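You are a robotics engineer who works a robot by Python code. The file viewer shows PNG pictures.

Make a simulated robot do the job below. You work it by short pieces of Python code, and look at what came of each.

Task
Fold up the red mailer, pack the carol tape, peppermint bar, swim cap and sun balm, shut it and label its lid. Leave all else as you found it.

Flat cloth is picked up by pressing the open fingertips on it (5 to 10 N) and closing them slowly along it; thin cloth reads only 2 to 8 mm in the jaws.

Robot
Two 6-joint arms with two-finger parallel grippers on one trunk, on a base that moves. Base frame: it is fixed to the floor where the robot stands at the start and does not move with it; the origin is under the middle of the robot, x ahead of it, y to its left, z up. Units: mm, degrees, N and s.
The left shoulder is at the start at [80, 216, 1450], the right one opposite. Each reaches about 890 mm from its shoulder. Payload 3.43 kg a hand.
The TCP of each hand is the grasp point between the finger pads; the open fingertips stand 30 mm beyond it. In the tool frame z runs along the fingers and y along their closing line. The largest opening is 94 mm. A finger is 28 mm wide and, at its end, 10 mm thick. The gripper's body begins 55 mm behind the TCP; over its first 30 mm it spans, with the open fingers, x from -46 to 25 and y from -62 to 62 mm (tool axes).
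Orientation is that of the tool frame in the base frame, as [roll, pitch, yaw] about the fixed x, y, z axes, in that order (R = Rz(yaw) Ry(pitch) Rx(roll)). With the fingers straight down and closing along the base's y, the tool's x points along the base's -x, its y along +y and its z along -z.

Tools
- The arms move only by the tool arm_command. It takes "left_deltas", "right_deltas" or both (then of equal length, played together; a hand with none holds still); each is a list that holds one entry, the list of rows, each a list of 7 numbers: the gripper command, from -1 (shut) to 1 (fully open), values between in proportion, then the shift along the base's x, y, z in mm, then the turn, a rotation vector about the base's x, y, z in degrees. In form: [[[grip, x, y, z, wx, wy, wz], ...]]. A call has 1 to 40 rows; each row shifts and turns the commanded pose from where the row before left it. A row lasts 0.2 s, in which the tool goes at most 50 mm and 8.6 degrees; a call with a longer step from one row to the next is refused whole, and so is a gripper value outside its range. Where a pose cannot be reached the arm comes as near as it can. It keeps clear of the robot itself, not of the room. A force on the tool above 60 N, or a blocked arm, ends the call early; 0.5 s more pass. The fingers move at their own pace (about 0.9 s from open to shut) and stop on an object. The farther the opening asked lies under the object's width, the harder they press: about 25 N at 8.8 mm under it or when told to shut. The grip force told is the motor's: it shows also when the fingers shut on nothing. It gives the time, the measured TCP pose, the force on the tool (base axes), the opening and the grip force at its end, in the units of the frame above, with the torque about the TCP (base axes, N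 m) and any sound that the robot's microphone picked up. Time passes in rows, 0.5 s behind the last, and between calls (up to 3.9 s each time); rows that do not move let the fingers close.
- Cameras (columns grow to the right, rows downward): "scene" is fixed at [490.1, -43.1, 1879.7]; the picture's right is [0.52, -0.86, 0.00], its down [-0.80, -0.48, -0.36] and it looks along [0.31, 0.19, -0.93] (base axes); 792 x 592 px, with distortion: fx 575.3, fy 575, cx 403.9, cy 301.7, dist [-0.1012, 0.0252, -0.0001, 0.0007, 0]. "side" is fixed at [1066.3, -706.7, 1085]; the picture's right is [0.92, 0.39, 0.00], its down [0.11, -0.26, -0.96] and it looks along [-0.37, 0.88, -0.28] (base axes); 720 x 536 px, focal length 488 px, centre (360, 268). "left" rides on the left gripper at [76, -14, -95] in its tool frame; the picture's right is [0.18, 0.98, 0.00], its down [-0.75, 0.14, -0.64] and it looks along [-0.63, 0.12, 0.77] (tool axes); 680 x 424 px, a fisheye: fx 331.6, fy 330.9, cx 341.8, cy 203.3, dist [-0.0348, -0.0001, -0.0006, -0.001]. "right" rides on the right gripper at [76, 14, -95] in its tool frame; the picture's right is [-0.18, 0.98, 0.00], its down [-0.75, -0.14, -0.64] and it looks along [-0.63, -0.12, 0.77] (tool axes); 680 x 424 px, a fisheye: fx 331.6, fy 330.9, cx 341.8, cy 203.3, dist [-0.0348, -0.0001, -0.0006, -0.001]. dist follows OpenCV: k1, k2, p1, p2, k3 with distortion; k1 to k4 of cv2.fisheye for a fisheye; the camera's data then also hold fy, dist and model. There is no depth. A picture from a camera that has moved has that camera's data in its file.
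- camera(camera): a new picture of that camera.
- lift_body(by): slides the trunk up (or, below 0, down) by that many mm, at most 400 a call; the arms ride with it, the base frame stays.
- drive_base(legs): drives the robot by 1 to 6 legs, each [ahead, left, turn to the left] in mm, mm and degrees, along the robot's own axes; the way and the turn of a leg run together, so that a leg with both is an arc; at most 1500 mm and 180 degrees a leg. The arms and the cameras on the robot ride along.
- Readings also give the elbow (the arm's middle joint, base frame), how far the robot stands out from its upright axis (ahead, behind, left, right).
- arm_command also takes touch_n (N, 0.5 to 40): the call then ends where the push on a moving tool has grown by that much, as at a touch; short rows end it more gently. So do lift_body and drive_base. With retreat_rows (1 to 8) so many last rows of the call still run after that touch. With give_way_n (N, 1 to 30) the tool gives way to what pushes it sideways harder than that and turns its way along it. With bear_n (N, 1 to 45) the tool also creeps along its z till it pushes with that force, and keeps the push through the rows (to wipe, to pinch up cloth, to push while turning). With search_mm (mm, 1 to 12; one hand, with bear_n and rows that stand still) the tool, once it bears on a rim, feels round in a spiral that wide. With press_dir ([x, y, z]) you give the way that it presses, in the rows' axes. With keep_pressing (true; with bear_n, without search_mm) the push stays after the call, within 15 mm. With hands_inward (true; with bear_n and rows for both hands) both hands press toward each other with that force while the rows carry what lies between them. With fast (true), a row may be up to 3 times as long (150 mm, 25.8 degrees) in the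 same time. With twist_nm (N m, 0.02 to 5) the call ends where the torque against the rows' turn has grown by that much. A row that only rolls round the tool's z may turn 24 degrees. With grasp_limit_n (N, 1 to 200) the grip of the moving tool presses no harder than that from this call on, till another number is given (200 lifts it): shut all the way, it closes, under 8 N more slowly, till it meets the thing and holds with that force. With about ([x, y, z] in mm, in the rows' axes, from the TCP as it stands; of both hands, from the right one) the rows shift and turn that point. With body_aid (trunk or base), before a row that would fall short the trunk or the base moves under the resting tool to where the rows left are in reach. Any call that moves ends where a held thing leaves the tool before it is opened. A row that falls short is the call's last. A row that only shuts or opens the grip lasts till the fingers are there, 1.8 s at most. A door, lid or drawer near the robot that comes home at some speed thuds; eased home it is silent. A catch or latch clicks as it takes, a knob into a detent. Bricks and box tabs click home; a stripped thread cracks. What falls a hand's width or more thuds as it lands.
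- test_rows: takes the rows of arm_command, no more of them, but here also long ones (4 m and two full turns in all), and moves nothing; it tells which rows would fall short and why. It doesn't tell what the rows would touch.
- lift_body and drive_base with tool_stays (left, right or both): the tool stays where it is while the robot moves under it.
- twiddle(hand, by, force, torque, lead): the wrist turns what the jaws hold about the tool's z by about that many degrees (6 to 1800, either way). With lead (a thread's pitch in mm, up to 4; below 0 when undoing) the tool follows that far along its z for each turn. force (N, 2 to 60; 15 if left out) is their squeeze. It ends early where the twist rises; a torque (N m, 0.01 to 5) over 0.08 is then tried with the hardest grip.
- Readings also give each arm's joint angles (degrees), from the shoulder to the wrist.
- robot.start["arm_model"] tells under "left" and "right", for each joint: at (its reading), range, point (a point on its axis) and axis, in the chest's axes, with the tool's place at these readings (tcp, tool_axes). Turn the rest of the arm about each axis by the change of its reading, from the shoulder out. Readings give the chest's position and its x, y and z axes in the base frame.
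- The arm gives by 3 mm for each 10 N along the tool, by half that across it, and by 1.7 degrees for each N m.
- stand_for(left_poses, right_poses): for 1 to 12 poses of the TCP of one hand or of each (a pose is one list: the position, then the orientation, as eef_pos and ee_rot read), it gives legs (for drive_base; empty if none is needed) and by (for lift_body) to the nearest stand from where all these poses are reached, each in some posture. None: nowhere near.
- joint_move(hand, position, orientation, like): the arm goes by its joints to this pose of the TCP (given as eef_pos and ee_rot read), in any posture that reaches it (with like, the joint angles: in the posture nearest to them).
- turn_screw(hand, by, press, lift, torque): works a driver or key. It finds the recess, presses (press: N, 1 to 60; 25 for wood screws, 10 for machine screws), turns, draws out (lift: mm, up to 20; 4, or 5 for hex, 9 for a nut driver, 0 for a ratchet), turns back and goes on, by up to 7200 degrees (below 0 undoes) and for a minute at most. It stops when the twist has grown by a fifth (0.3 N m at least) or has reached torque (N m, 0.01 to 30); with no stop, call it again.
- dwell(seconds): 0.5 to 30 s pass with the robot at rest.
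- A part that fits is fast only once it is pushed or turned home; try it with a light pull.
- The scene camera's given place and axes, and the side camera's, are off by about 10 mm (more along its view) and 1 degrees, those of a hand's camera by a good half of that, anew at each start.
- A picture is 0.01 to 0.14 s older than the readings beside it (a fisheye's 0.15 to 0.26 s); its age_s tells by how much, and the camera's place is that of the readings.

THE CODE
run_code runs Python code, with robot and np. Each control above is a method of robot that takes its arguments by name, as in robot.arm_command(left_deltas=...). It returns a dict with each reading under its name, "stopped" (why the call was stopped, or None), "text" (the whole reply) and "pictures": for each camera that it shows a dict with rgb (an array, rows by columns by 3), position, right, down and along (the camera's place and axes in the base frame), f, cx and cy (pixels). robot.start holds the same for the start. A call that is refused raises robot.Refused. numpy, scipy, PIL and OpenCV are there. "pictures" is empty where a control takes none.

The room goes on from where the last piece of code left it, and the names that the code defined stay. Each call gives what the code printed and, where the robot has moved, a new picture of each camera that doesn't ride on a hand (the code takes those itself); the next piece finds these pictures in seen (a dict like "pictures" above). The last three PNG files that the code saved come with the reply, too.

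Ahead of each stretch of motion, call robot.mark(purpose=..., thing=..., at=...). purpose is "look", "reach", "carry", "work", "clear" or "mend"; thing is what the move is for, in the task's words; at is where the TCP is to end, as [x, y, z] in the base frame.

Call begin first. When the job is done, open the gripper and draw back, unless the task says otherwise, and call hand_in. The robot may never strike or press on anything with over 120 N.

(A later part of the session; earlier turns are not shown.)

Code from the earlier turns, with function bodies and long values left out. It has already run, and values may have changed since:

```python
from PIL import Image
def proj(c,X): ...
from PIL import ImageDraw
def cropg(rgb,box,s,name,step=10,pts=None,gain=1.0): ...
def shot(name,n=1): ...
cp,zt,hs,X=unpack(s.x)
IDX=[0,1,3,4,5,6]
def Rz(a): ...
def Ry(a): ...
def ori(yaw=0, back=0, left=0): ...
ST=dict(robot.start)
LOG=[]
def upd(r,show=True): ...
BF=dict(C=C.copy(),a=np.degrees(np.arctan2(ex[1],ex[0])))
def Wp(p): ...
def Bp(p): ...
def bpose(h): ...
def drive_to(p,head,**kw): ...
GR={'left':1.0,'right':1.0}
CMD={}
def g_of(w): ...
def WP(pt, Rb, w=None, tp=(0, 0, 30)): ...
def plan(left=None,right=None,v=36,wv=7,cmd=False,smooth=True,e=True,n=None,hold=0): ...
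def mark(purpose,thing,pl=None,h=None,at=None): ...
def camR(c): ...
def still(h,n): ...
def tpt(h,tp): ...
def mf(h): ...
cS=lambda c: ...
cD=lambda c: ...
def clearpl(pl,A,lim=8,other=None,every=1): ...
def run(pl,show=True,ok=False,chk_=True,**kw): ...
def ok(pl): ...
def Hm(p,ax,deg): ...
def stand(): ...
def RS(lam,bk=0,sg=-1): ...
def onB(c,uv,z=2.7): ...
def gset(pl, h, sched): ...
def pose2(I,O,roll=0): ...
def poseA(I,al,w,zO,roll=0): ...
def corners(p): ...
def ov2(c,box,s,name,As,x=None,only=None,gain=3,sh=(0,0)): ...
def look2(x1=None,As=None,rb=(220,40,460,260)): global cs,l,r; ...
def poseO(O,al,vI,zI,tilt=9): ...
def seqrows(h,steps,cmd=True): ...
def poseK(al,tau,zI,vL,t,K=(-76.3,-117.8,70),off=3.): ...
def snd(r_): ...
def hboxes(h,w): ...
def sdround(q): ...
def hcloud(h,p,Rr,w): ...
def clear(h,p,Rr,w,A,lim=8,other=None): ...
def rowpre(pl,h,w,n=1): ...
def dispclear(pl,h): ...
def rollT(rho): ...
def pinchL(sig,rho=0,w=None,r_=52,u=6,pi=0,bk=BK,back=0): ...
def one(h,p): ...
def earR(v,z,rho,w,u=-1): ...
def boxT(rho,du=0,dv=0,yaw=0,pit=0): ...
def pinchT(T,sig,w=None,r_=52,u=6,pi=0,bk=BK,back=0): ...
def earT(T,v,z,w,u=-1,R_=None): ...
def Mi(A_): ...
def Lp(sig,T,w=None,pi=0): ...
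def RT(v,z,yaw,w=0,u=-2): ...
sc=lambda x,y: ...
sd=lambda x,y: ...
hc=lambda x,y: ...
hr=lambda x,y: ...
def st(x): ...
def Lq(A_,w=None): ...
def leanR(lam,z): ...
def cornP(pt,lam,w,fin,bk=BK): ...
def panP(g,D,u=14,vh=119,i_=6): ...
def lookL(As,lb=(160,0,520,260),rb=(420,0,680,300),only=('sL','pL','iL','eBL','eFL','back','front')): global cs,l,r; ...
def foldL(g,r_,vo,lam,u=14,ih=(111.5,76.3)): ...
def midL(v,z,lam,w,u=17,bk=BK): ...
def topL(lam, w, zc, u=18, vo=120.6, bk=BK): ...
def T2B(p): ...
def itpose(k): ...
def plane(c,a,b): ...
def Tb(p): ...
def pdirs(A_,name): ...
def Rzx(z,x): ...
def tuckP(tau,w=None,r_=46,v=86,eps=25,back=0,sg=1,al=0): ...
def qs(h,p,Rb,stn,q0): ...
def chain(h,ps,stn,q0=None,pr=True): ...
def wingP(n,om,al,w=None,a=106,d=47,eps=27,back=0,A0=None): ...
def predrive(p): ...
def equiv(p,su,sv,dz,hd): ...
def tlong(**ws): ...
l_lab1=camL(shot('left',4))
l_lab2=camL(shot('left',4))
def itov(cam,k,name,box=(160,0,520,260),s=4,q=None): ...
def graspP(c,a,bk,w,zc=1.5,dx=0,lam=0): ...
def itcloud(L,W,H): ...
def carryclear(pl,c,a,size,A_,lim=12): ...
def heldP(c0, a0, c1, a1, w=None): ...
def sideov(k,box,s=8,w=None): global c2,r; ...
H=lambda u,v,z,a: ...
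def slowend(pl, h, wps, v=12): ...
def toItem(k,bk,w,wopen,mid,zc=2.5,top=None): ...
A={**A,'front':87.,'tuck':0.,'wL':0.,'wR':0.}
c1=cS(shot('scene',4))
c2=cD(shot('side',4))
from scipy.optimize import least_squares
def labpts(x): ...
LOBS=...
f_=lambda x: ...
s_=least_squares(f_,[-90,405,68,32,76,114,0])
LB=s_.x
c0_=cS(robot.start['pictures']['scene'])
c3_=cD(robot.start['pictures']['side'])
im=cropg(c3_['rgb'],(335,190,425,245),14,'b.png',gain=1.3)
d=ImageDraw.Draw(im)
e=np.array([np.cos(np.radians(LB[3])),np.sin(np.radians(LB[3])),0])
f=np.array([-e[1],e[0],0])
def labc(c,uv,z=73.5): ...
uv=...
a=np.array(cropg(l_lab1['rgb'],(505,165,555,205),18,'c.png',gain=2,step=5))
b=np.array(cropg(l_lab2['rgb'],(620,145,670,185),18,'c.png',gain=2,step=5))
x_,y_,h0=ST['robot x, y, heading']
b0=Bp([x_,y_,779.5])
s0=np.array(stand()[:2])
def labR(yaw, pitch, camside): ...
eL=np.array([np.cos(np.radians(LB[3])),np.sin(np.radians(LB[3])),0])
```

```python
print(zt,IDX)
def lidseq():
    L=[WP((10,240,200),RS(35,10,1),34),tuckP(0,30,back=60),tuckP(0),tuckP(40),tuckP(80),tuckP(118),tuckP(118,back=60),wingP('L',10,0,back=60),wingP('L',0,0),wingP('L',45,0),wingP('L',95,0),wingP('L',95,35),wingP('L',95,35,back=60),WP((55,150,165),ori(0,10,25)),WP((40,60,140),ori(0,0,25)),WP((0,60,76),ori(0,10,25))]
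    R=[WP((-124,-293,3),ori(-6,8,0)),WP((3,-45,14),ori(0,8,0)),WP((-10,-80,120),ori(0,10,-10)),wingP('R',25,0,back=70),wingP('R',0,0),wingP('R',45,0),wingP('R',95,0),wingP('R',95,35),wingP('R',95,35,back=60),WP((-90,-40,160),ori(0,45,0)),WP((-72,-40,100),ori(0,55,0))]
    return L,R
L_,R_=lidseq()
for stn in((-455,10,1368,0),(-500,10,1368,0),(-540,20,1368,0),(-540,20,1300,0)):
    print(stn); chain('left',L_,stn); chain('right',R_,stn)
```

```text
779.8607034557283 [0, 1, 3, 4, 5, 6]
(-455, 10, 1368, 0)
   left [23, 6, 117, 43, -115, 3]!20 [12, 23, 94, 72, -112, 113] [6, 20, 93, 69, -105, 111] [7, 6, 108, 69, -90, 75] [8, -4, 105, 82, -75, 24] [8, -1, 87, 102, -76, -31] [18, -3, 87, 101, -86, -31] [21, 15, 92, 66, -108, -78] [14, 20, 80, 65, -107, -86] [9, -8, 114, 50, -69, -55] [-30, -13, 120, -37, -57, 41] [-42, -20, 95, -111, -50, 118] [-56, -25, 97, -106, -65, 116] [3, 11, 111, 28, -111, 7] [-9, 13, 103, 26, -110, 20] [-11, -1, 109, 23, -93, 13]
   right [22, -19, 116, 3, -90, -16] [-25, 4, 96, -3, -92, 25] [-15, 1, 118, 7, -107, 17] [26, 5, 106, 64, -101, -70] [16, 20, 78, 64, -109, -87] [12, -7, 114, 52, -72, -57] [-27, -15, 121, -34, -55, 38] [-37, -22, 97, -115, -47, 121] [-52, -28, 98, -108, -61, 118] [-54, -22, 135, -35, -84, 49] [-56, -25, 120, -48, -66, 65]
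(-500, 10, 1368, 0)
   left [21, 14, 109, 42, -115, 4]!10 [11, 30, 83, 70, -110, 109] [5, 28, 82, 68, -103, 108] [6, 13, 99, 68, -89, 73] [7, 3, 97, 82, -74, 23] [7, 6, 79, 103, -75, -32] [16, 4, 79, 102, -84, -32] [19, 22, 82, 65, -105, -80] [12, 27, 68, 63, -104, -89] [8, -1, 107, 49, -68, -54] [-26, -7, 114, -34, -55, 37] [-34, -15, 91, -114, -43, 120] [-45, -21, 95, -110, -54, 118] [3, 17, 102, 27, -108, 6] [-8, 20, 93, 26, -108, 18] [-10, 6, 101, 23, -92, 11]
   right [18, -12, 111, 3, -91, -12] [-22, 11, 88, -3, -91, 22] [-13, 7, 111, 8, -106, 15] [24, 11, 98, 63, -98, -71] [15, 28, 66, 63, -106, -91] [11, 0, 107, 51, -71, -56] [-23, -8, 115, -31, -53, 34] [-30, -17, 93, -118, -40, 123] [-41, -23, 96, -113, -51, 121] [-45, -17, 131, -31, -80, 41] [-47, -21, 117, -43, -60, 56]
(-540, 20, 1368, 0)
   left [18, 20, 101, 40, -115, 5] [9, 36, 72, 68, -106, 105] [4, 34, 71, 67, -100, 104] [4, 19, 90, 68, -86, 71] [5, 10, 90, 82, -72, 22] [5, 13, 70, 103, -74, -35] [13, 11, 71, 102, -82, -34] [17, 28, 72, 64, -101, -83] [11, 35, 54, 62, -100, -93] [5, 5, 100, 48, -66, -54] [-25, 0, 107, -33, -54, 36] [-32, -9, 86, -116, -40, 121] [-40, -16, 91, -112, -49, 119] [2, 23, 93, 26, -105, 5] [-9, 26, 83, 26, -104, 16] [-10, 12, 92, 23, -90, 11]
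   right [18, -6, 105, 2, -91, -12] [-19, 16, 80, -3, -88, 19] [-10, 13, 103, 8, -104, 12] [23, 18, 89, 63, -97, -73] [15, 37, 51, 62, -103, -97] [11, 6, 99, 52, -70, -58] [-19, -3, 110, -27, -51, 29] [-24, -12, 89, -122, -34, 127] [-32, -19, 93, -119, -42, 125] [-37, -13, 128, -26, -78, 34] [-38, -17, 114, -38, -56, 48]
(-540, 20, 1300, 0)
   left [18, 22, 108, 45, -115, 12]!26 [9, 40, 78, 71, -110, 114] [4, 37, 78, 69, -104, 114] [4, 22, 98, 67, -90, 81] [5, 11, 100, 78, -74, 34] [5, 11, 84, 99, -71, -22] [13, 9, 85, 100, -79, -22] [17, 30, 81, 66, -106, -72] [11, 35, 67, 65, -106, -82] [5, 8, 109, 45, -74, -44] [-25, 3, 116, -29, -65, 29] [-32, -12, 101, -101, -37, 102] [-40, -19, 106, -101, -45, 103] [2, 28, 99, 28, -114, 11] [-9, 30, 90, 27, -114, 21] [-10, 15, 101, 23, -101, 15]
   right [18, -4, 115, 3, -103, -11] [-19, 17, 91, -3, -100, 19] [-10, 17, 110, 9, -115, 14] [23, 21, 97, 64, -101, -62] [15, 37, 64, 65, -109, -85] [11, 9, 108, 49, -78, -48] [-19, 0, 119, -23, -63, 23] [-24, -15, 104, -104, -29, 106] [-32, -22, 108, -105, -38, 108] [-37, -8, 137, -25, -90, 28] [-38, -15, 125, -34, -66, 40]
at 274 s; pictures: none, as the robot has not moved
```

```python
def both(L,R,stn,pr=True):
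    t=tlong(left=[equiv(p,stn[0],stn[1],stn[2]-1367.7,stn[3]) for p in L],right=[equiv(p,stn[0],stn[1],stn[2]-1367.7,stn[3]) for p in R]); print(stn,t[:420])
L0=WP((-150,225,135),RS(15,25,1)); Rp=WP((-60,-200,150),ori(0,10,-15))
Lw=[L0,WP((-20,230,200),RS(30,10,1)),tuckP(0,back=60),tuckP(0),tuckP(60),tuckP(118),tuckP(118,back=60),wingP('L',10,0,back=60),wingP('L',0,0)]+[wingP('L',o,0) for o in(30,60,95)]+[wingP('L',95,a) for a in(17,35)]+[wingP('L',95,35,back=60),WP((55,150,165),ori(0,10,25)),WP((40,60,140),ori(0,0,25)),WP((0,60,76),ori(0,10,25))]
Rw=[WP((-20,-60,120),ori(0,10,0)),wingP('R',25,0,back=70)]+[wingP('R',0,0)]*7+[wingP('R',o,0) for o in(30,60,95)]+[wingP('R',95,a) for a in(17,35,35,35)]+[WP((-90,-40,160),ori(0,45,0)),WP((-72,-40,100),ori(0,55,0))]
for stn in((-500,10,1368,0),(-530,15,1368,0),(-550,15,1368,0)): both(Lw,Rw,stn)
print()
for pp in(3,12):
  Ll=[L0,WP((0,60,76),ori(0,10,25)),WP((-20,120,130),ori(0,20,20)),WP((-100,280,130),labR(20,40,1)),WP(LB[:3]-30*eL,labR(LB[3],pp+5,1)),WP(LB[:3]+20*eL,labR(LB[3],pp,1)),WP((-110,380,110),labR(28,10,1)),WP((-70,200,130),labR(12,12,1)),WP((-45,50,120),labR(3,12,1)),WP((-37,-20,96),labR(0,12,1)),WP((-100,-20,115),labR(0,15,1))]
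  for stn in((-500,10,1368,0),(-530,15,1368,0),(-550,15,1368,0),(-550,15,1300,0)): both(Ll,[Rp]*len(Ll),stn); chain('left',Ll,stn)
```

```text
(-500, 10, 1368, 0) left hand would fall short: row 2, 3, 4, 5 (row 2: joint 5 at its end (1 is at the shoulder); short by 46.0 mm and 6.0 degrees; another posture of the arm reaches the last pose; with body_aid the robot looks for a place from which the rows are in reach)
(-530, 15, 1368, 0) left hand would fall short: row 2, 3, 4 (row 2: joint 5 at its end (1 is at the shoulder); short by 31.0 mm and 4.0 degrees; another posture of the arm reaches the last pose; with body_aid the robot looks for a place from which the rows are in reach)
(-550, 15, 1368, 0) left hand would fall short: row 2, 3, 4 (row 2: joint 5 at its end (1 is at the shoulder); short by 21.0 mm and 3.0 degrees; another posture of the arm reaches the last pose; with body_aid the robot looks for a place from which the rows are in reach)

(-500, 10, 1368, 0) left hand would fall short: row 5, 6, 7, 11 (row 5: the arm would meet the robot's body; short by 23.0 mm and 6.0 degrees; no clear posture reaches the last pose from here; it does with the base -100.0 mm ahead and 0.0 to the left and the trunk moved by -300.0; it does with the tool turned by [0.0, -22.0, -20.0] degrees about the base axes; with body_aid the robot looks for a place from which the rows are in reach)
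   left [18, -26, 140, 21, -93, -9] [-10, 6, 101, 23, -92, 11] [-4, -2, 119, 19, -95, 6] [-3, -33, 133, -22, -54, -62] [20, -33, 100, -142, -19, 55] [24, -25, 92, -158, -22, 70] [23, -36, 110, -141, -7, 52] [-30, -32, 114, -82, -42, -1] [-52, -18, 103, -79, -55, -3] [-58, -9, 91, -81, -57, 2] [-69, -14, 101, -75, -69, -3]
(-530, 15, 1368, 0) left hand would fall short: row 7, 11 (row 7: the arm would meet the robot's body; short by 6.0 mm and 1.0 degrees; no clear posture reaches the last pose from here; it does with the base -100.0 mm ahead and 0.0 to the left and the trunk moved by -300.0; it does with the tool turned by [0.0, -11.0, -10.0] degrees about the base axes; with body_aid the robot looks for a place from which the rows are in reach)
   left [14, -21, 137, 19, -93, -6] [-10, 11, 94, 23, -91, 11] [-5, 3, 114, 18, -95, 6] [-4, -28, 130, -22, -57, -62] [14, -29, 98, -125, -21, 39] [19, -21, 90, -144, -23, 57] [17, -32, 108, -106, -12, 18] [-27, -28, 112, -79, -39, -5] [-48, -14, 100, -78, -51, -5] [-54, -6, 88, -81, -53, 1] [-64, -12, 99, -74, -64, -5]
(-550, 15, 1368, 0) every row is in reach
   left [13, -18, 134, 19, -94, -4] [-9, 14, 90, 23, -90, 10] [-5, 6, 110, 18, -94, 6] [-3, -24, 128, -21, -58, -63] [12, -27, 97, -119, -22, 34] [17, -18, 88, -139, -23, 52] [15, -29, 107, -97, -13, 10] [-24, -25, 110, -77, -36, -8] [-45, -12, 98, -77, -48, -6] [-51, -4, 86, -81, -50, 0] [-60, -10, 98, -74, -61, -6]
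(-550, 15, 1300, 0) right hand would fall short: row 1, 2, 3, 4, 5, 6, 7, 8, 9, 10, 11 (row 1: joint 5 at its end (1 is at the shoulder); short by 113.0 mm and 5.0 degrees; the last pose is in reach with the trunk moved by 100.0 mm; with body_aid the robot looks for a place from which the rows are in reach)
   left [13, -11, 143, 20, -108, 1] [-9, 16, 99, 23, -100, 15] [-5, 11, 117, 19, -106, 10] [-3, -21, 139, -19, -71, -68] [12, -30, 112, -90, -19, 3] [17, -22, 103, -111, -16, 22] [15, -31, 121, -54, -16, -34] [-24, -26, 123, -63, -40, -26] [-45, -13, 111, -67, -52, -21] [-51, -5, 100, -71, -53, -15] [-60, -11, 111, -68, -65, -19]
(-500, 10, 1368, 0) left hand would fall short: row 5, 6, 7, 11 (row 5: the arm would meet the robot's body; short by 28.0 mm and 6.0 degrees; no clear posture reaches the last pose from here; it does with the base -100.0 mm ahead and 0.0 to the left and the trunk moved by -300.0; it does with the tool turned by [0.0, -22.0, -20.0] degrees about the base axes; with body_aid the robot looks for a place from which the rows are in reach)
   left [18, -26, 140, 21, -93, -9] [-10, 6, 101, 23, -92, 11] [-4, -2, 119, 19, -95, 6] [-3, -33, 133, -22, -54, -62] [21, -34, 108, -87, -10, 0] [24, -27, 100, -121, -9, 33] [23, -36, 110, -141, -7, 52] [-30, -32, 114, -82, -42, -1] [-52, -18, 103, -79, -55, -3] [-58, -9, 91, -81, -57, 2] [-69, -14, 101, -75, -69, -3]
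(-530, 15, 1368, 0) left hand would fall short: row 7, 11 (row 7: the arm would meet the robot's body; short by 7.0 mm and 1.0 degrees; no clear posture reaches the last pose from here; it does with the base -100.0 mm ahead and 0.0 to the left and the trunk moved by -300.0; it does with the tool turned by [0.0, -11.0, -10.0] degrees about the base axes; with body_aid the robot looks for a place from which the rows are in reach)
   left [14, -21, 137, 19, -93, -6] [-10, 11, 94, 23, -91, 11] [-5, 3, 114, 18, -95, 6] [-4, -28, 130, -22, -57, -62] [15, -31, 106, -79, -16, -6] [19, -23, 98, -102, -13, 15] [17, -32, 108, -106, -12, 18] [-27, -28, 112, -79, -39, -5] [-48, -14, 100, -78, -51, -5] [-54, -6, 88, -81, -53, 1] [-64, -12, 99, -74, -64, -5]
(-550, 15, 1368, 0) every row is in reach
   left [13, -18, 134, 19, -94, -4] [-9, 14, 90, 23, -90, 10] [-5, 6, 110, 18, -94, 6] [-3, -24, 128, -21, -58, -63] [13, -28, 104, -76, -18, -10] [17, -20, 96, -97, -14, 10] [15, -29, 107, -97, -13, 10] [-24, -25, 110, -77, -36, -8] [-45, -12, 98, -77, -48, -6] [-51, -4, 86, -81, -50, 0] [-60, -10, 98, -74, -61, -6]
(-550, 15, 1300, 0) right hand would fall short: row 1, 2, 3, 4, 5, 6, 7, 8, 9, 10, 11 (row 1: joint 5 at its end (1 is at the shoulder); short by 113.0 mm and 5.0 degrees; the last pose is in reach with the trunk moved by 100.0 mm; with body_aid the robot looks for a place from which the rows are in reach)
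   left [13, -11, 143, 20, -108, 1] [-9, 16, 99, 23, -100, 15] [-5, 11, 117, 19, -106, 10] [-3, -21, 139, -19, -71, -68] [13, -30, 118, -49, -24, -38] [17, -23, 111, -56, -17, -32] [15, -31, 121, -54, -16, -34] [-24, -26, 123, -63, -40, -26] [-45, -13, 111, -67, -52, -21] [-51, -5, 100, -71, -53, -15] [-60, -11, 111, -68, -65, -19]
at 274 s; pictures: scene, side
```

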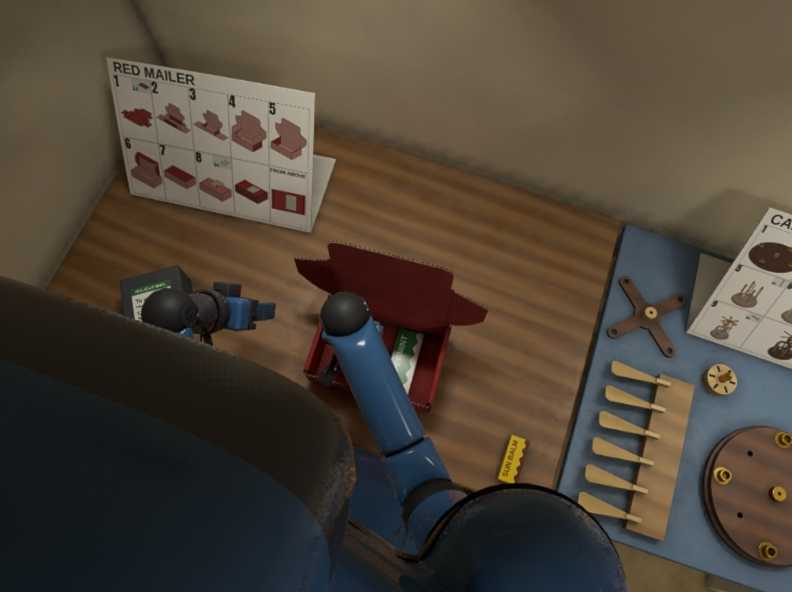

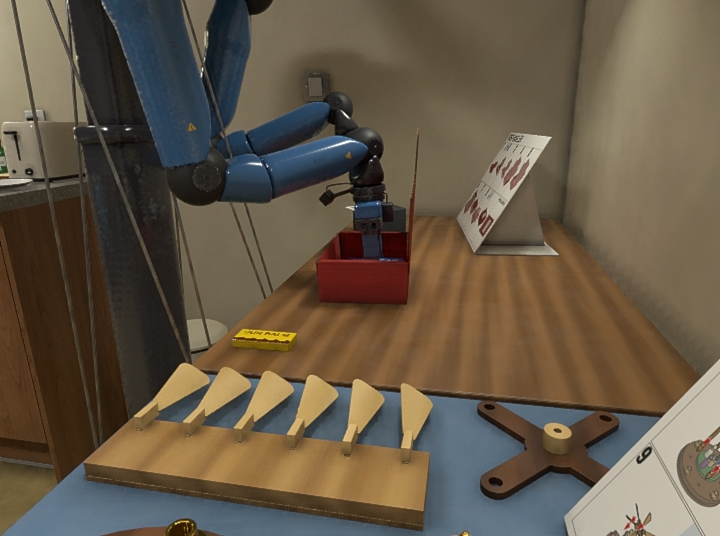

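```python
pm_,Rm_=bpose('right'); t=tpt('right',(0,0,30))
wps=[WP((t[0]-2,t[1],t[2]+28),Rm_,66),WP((t[0]-6,t[1]-12,92),ori(0,7,0),66),WP((-8,-110,106),ori(-2,7,0)),WP((5,-235,95),ori(-5,7,0)),WP((30,-298,68),ori(-8,8,0),56)]
pl=plan(right=wps,v=42,cmd=True); n=len(pl['rows']['right']); pl=rowpre(gset(pl,'right',[(0,66),(n//2,56)]),'right',66,1)
print(n,ok(pl)); clearpl(pl,A,12)
```

```text
12 True
at 274 s; pictures: scene, side
```

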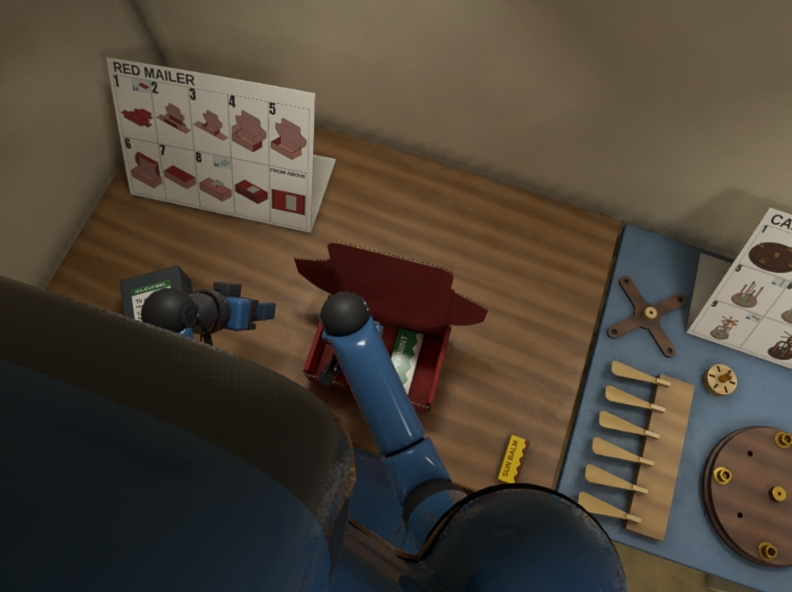

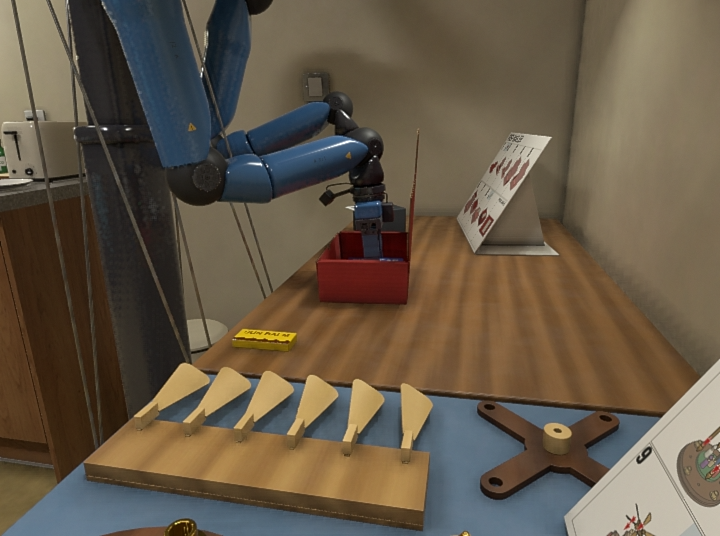

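```python
mark('reach','sun balm',pl); r_=run(pl); print(snd(r_))
b1=np.array([-548.,23.5,0]); h1=BF['a']
Rr=Rz(h1-h0); pe=b1+Rr@(bpose('right')[0]-np.r_[b0[:2],0]); print('right TCP after drive',pe)
mark('reach','sun balm',at=pe); r_=drive_to(Wp(b1)[:2],h1); CMD.clear(); print(stand(),ST['robot x, y, heading'])
sideov('balm',(200,270,340,370))
```

```text
t 278.3 stopped: None
  left tip [  0.7 214.3 128.3] z [0.429, -0.233, -0.872] F [-0.   0.2 -0.1] T [0.02, -0.01, 0.0] w 34.4 0.1 q [ 14. -26. 139.  18. -90.  -5.]
  right tip [  30.5 -300.    68.3] z [0.133, 0.006, -0.991] F [-0.1 -0.5 -0.1] T [0.03, -0.01, -0.01] w 56.1 0.0 q [  16.   -5.  116.    3. -103.  -10.]
[]
right TCP after drive [-137.1 -278.1   98. ]
t 280.3 stopped: None
  left tip [-187.4  236.   129.5] z [0.441, -0.212, -0.872] F [-0.7 -0.2  0.2] T [-0.02, -0.01, 0.02] w 34.4 0.0 q [ 14. -26. 139.  18. -90.  -5.]
  right tip [-134.3 -275.    68.2] z [0.136, 0.011, -0.991] F [ 0.1 -0.1 -0.5] T [-0.0, -0.01, 0.03] w 56.1 0.1 q [  16.   -5.  116.    3. -103.  -10.]
(np.float64(-547.9437208771486), np.float64(25.651771696902607), np.float64(1367.9607034557282)) [188.0, 7.0, 16.3]
at 280 s; pictures: scene, side, a.png, b.png, c.png
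```

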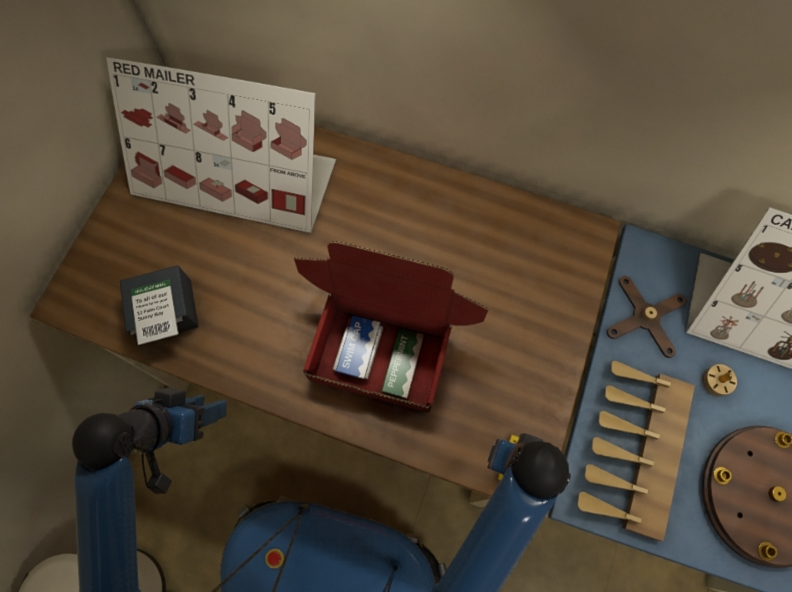

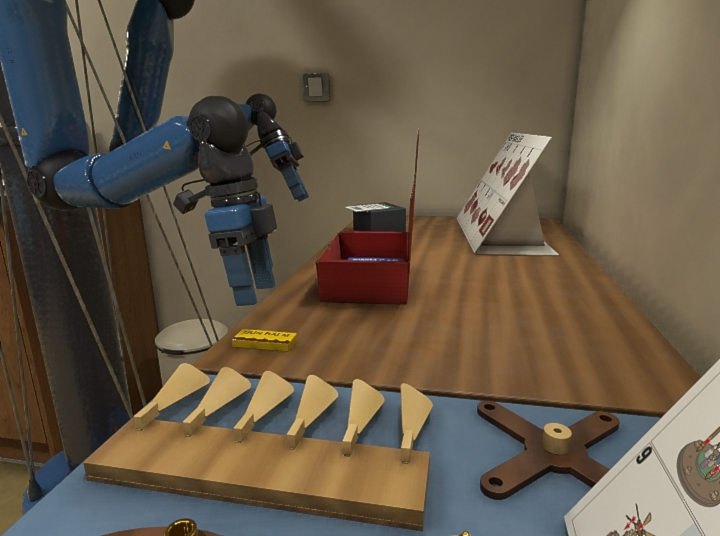

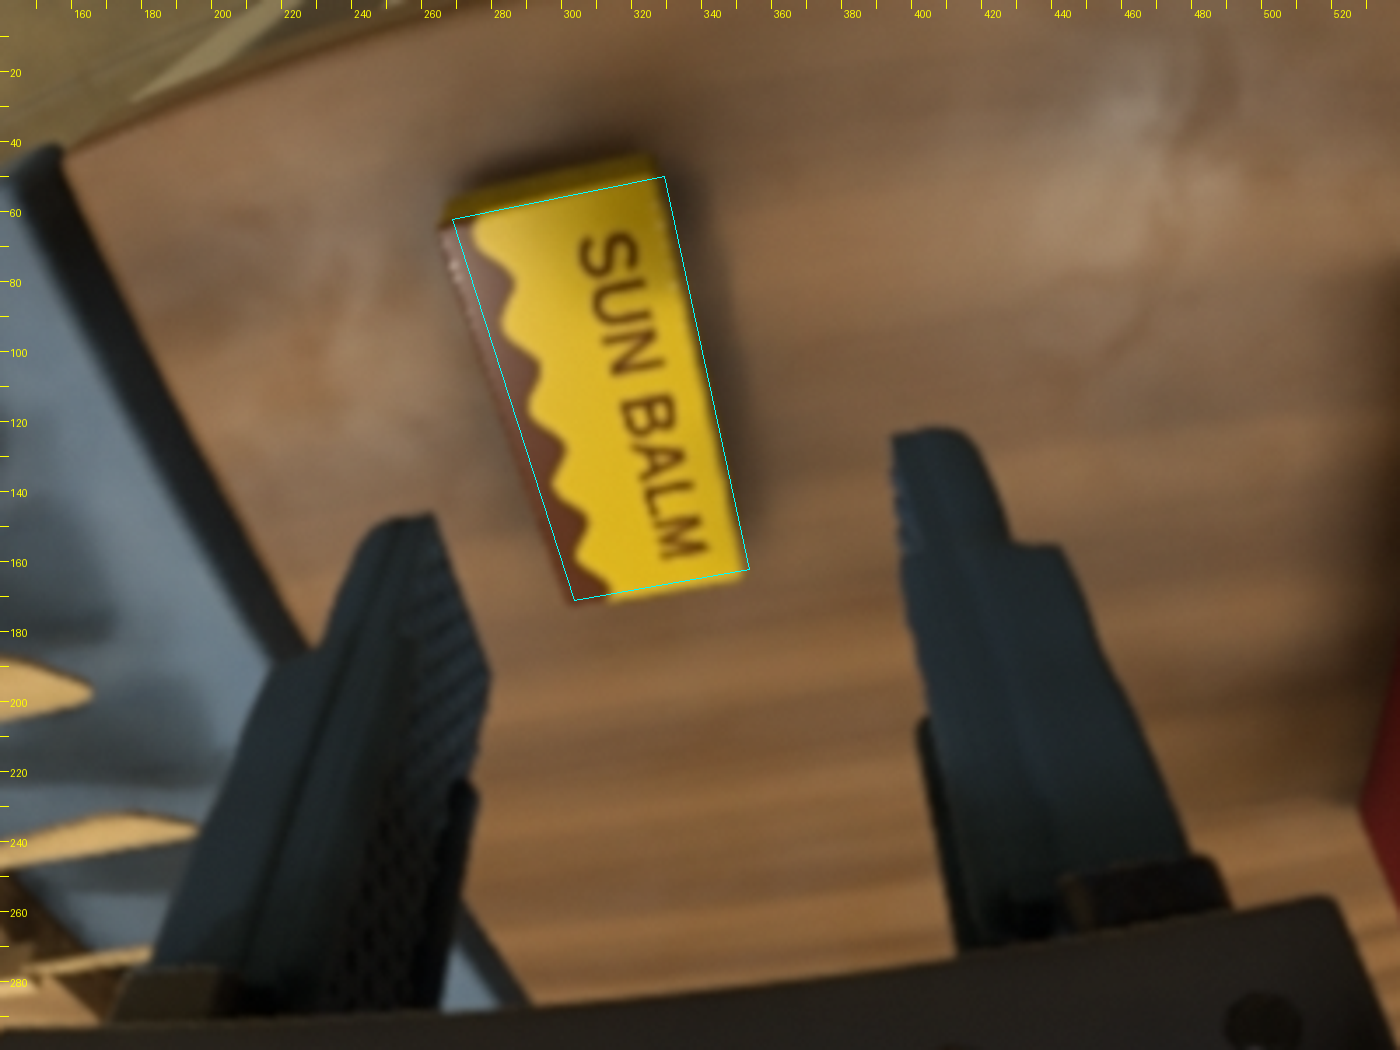

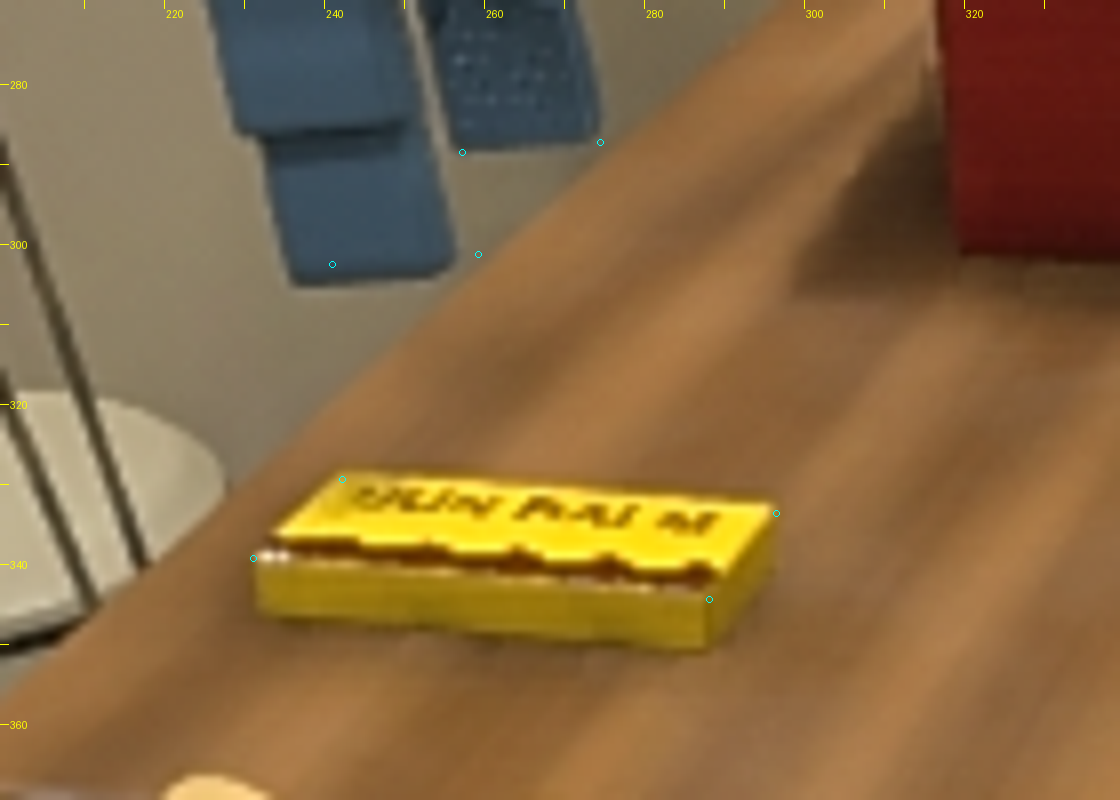

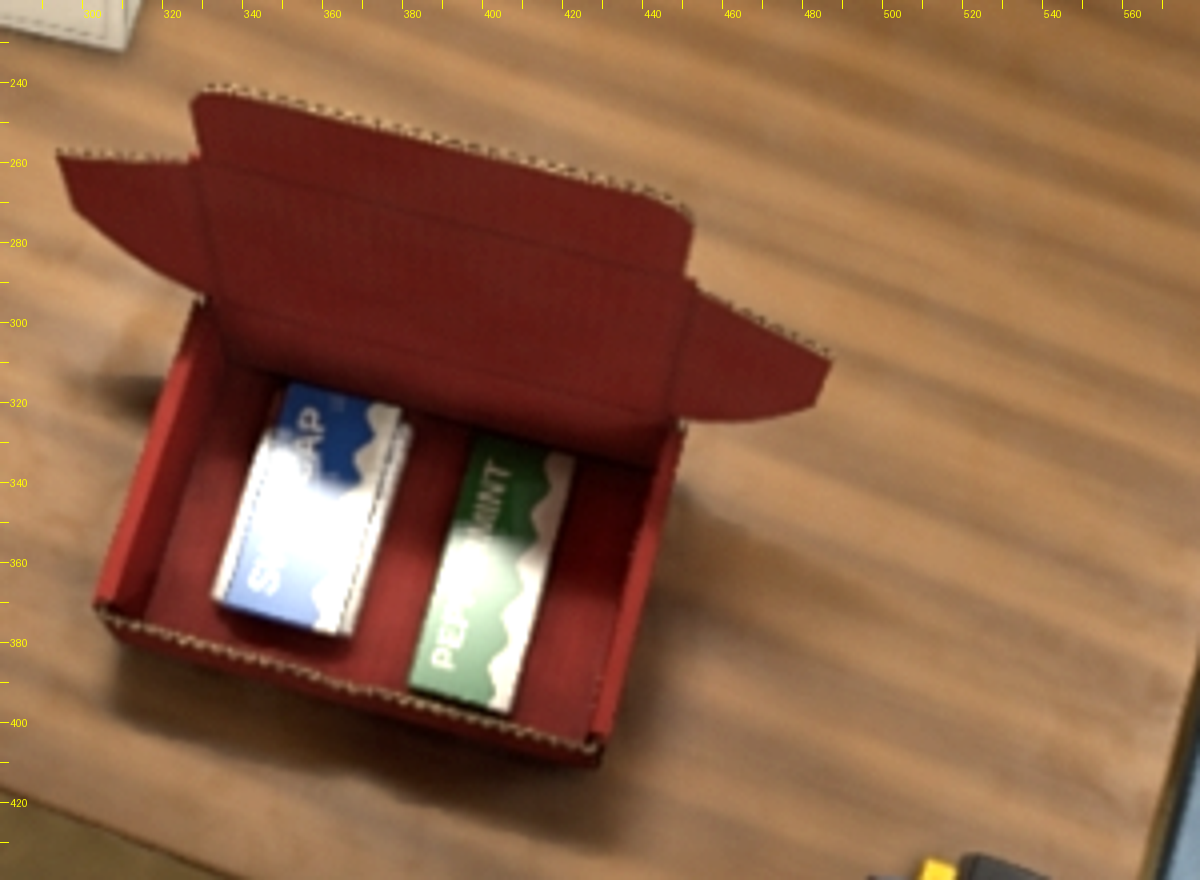

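```python
cb,ab,_,_=itpose('balm'); cb=cb+(0,-1,0); g=graspP(cb,ab,8,56,2.0)
pl=plan(right=[(g[0]+(-4,2,30),g[1],56),g],v=24,hold=1); print(len(pl['rows']['right']),ok(pl))
mark('reach','sun balm',pl); r_=run(pl)
if np.linalg.norm(ST['right_ft_force'])<3:
    GR['right']=g_of(29.5); r_=upd(robot.arm_command(right_deltas=[still('right',3)]))
sideov('balm',(200,270,340,370))
```

```text
6 True
t 281.9 stopped: None
  left tip [-185.5  234.5  128.4] z [0.441, -0.212, -0.872] F [0.3 0.7 0.1] T [0.0, 0.01, 0.01] w 34.4 0.0 q [ 14. -26. 139.  18. -90.  -5.]
  right tip [-121.5 -295.4    2.9] z [0.138, -0.014, -0.99] F [0.  0.5 0. ] T [-0.04, 0.02, 0.01] w 56.1 0.1 q [ 18.  -5. 104.   2. -91. -12.]
t 283.3 stopped: None
  left tip [-185.6  234.5  128.5] z [0.441, -0.212, -0.872] F [-0.5  0.6 -0.5] T [0.01, 0.02, 0.04] w 34.4 0.0 q [ 14. -26. 139.  18. -90.  -5.]
  right tip [-121.5 -295.4    2.8] z [0.138, -0.014, -0.99] F [-0.7 -0.3 -0.4] T [0.01, 0.01, -0.02] w 35.1 15.0 q [ 18.  -5. 104.   2. -91. -12.]
at 283 s; pictures: scene, side, a.png, b.png, c.png
```

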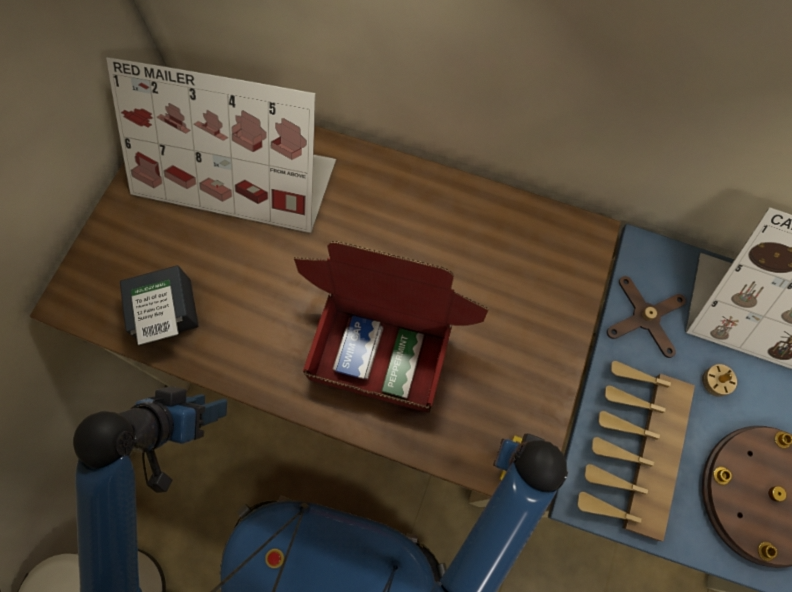

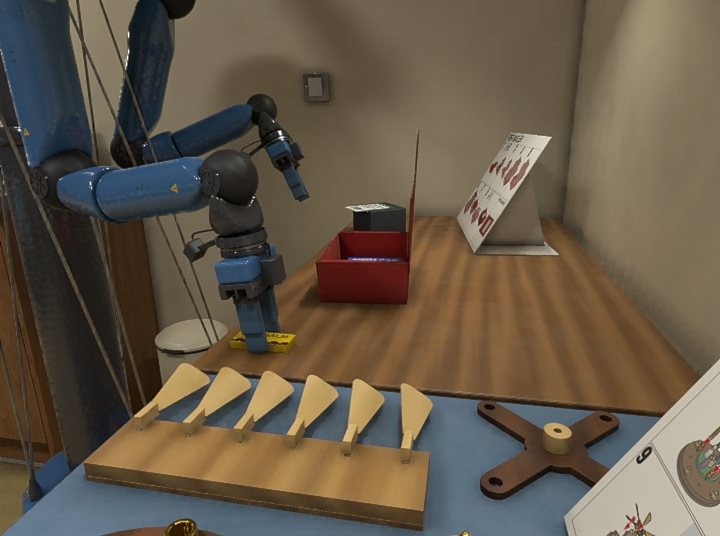

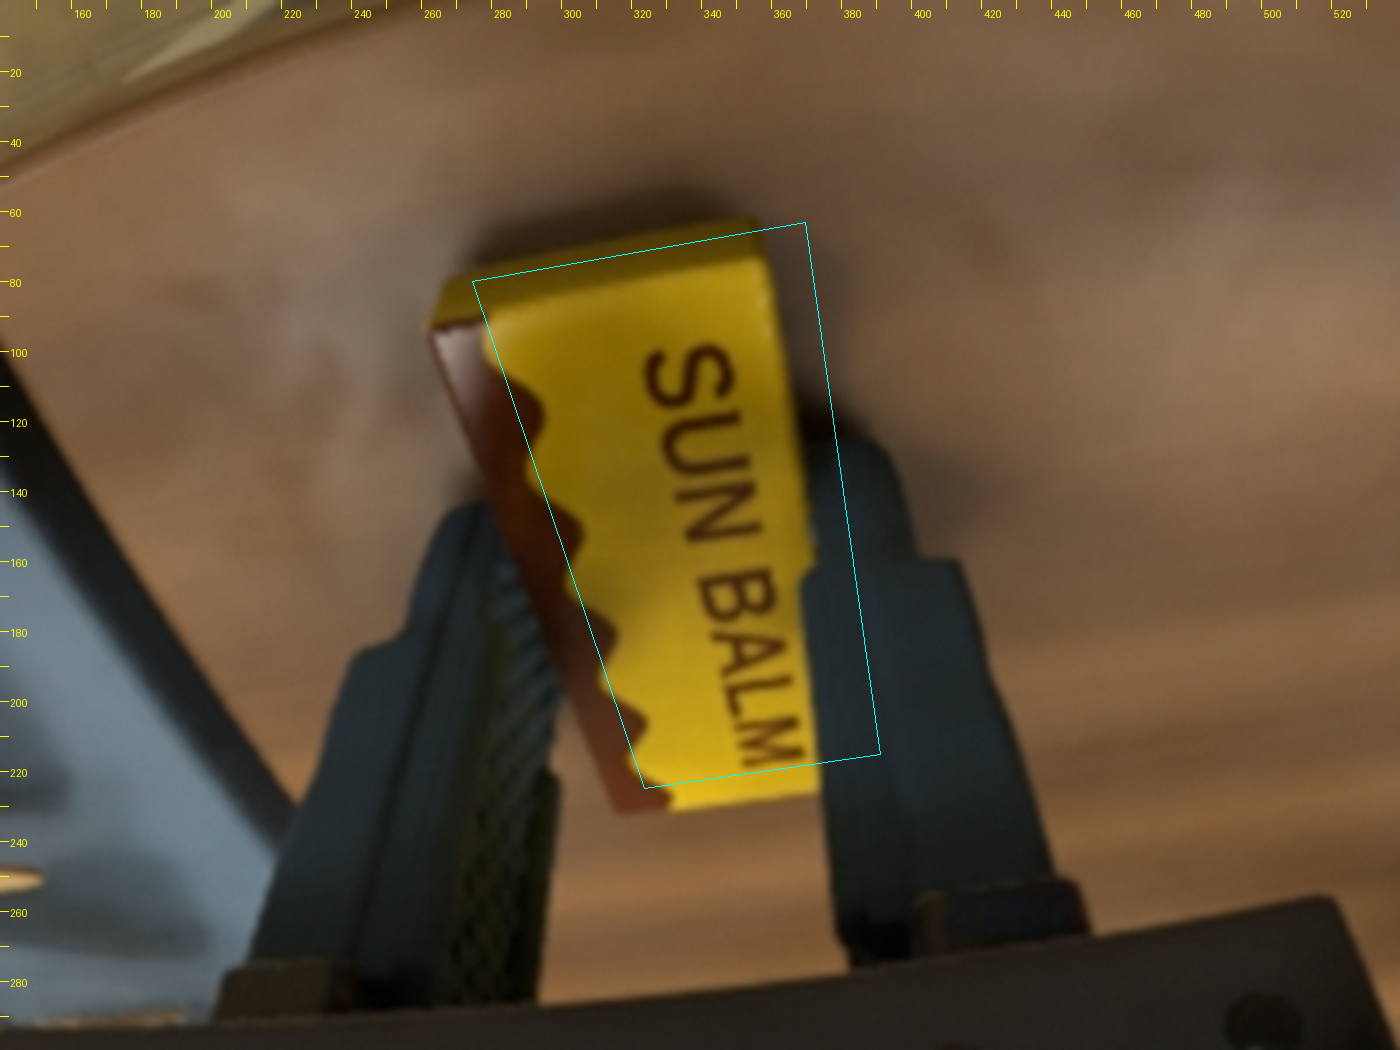

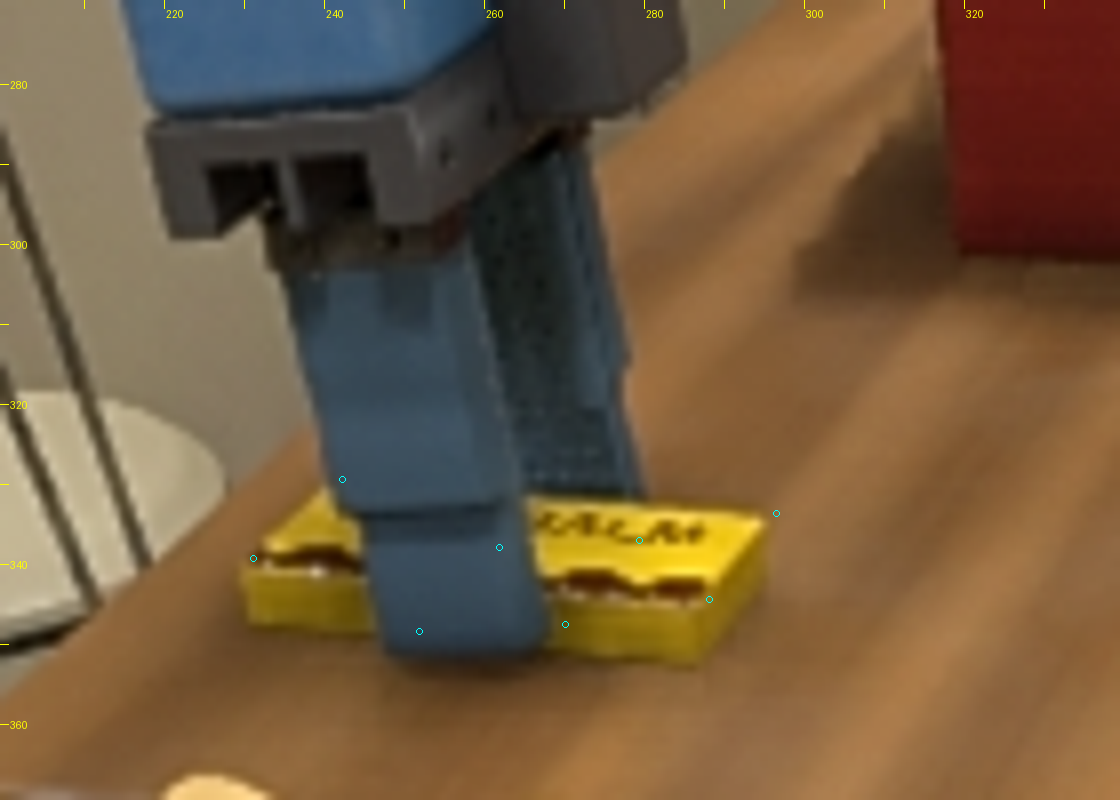

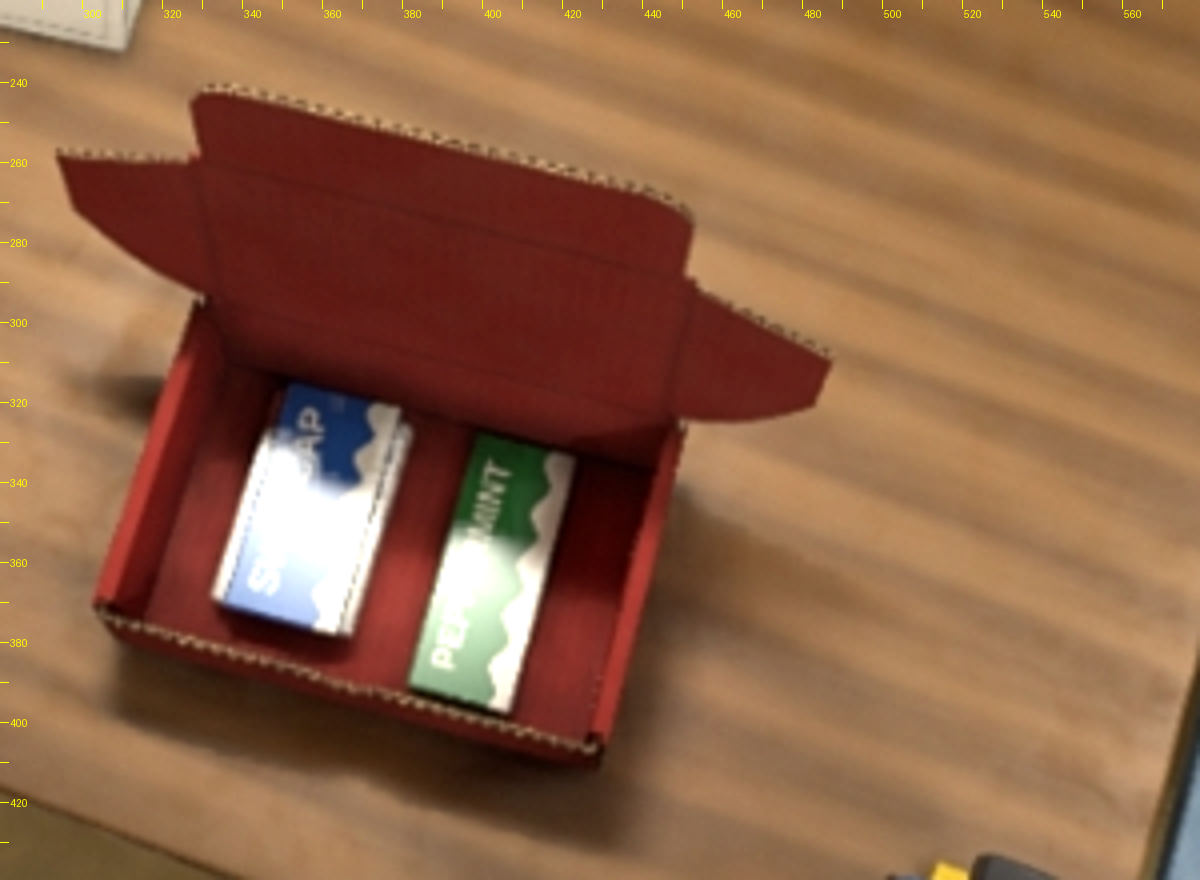

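```python
c0=np.array([-123.7,tpt('right',(0,0,30))[1],0.]); a0=ab
wps=[heldP(c0,a0,c0+(3,4,35),a0),heldP(c0,a0,(-85,-215,94),-4),heldP(c0,a0,(-30,-120,104),-1),heldP(c0,a0,(-6,-62,88),0),heldP(c0,a0,(1,-45,55),0),heldP(c0,a0,(2,-43,27),0)]
pl=plan(right=wps,v=42,cmd=True); pl=slowend(pl,'right',heldP(c0,a0,(2,-43,11.5),0),v=8)
print(len(pl['rows']['right']),ok(pl)); clearpl(pl,A,10); q_=carryclear(pl,c0,a0,(86,35,11),A)
```

```text
15 True
right 0 [-122. -294.    4.] [(2, 'tip+', 'table')]
right 13 [  4. -43.  14.] [(10, 'tip+', 'base')]
at 283 s; pictures: scene, side
```

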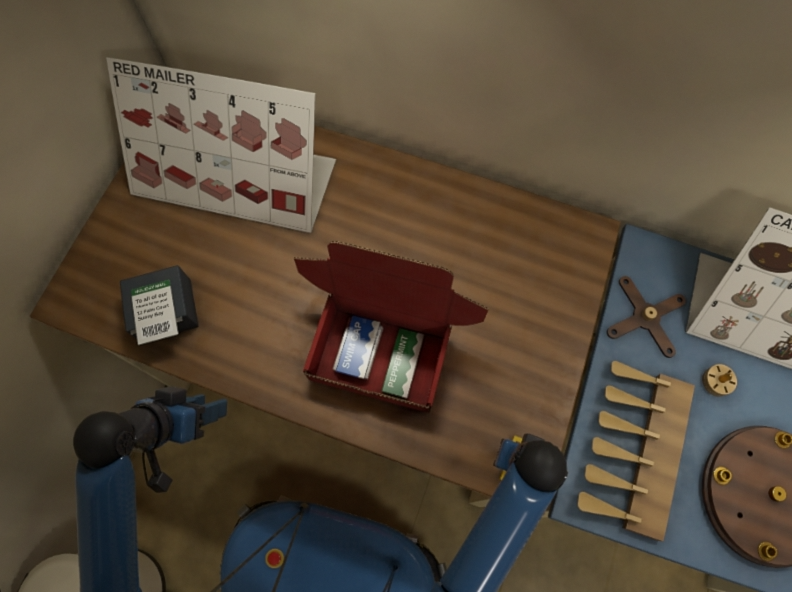

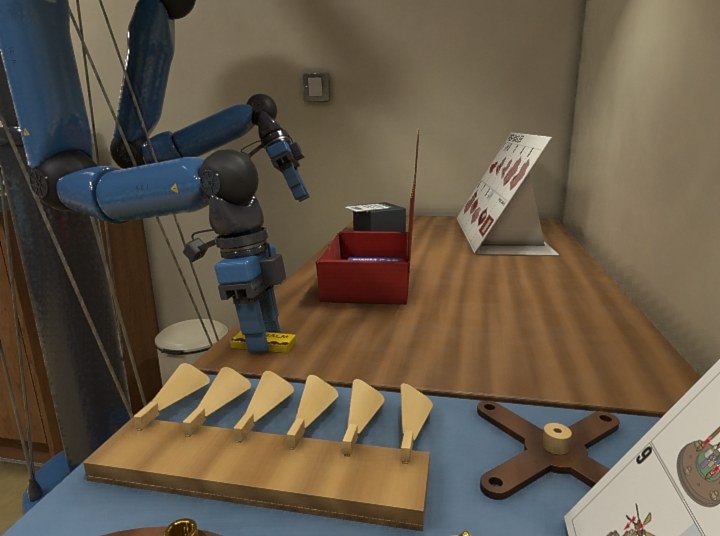

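```python
mark('carry','sun balm',pl); r_=run(pl); print(mf('right'),snd(r_))
r=camR(shot('right',2)); cropg(r['rgb'],(120,0,600,330),3,'a.png',gain=1.5)
```

```text
t 286.4 stopped: None
  left tip [-186.   234.5  128.6] z [0.441, -0.212, -0.872] F [-0.1  0.3 -0.4] T [-0.04, -0.01, -0.02] w 34.4 0.0 q [ 14. -26. 139.  18. -90.  -5.]
  right tip [  5.1 -44.2  16.9] z [0.143, -0.0, -0.99] F [-1.2 -1.5  7.4] T [-0.02, 0.11, 0.0] w 35.1 15.3 q [-19.  17.  79.  -3. -88.  19.]
[-0.4 -0.7  6.8] []
at 286 s; pictures: scene, side, a.png
```

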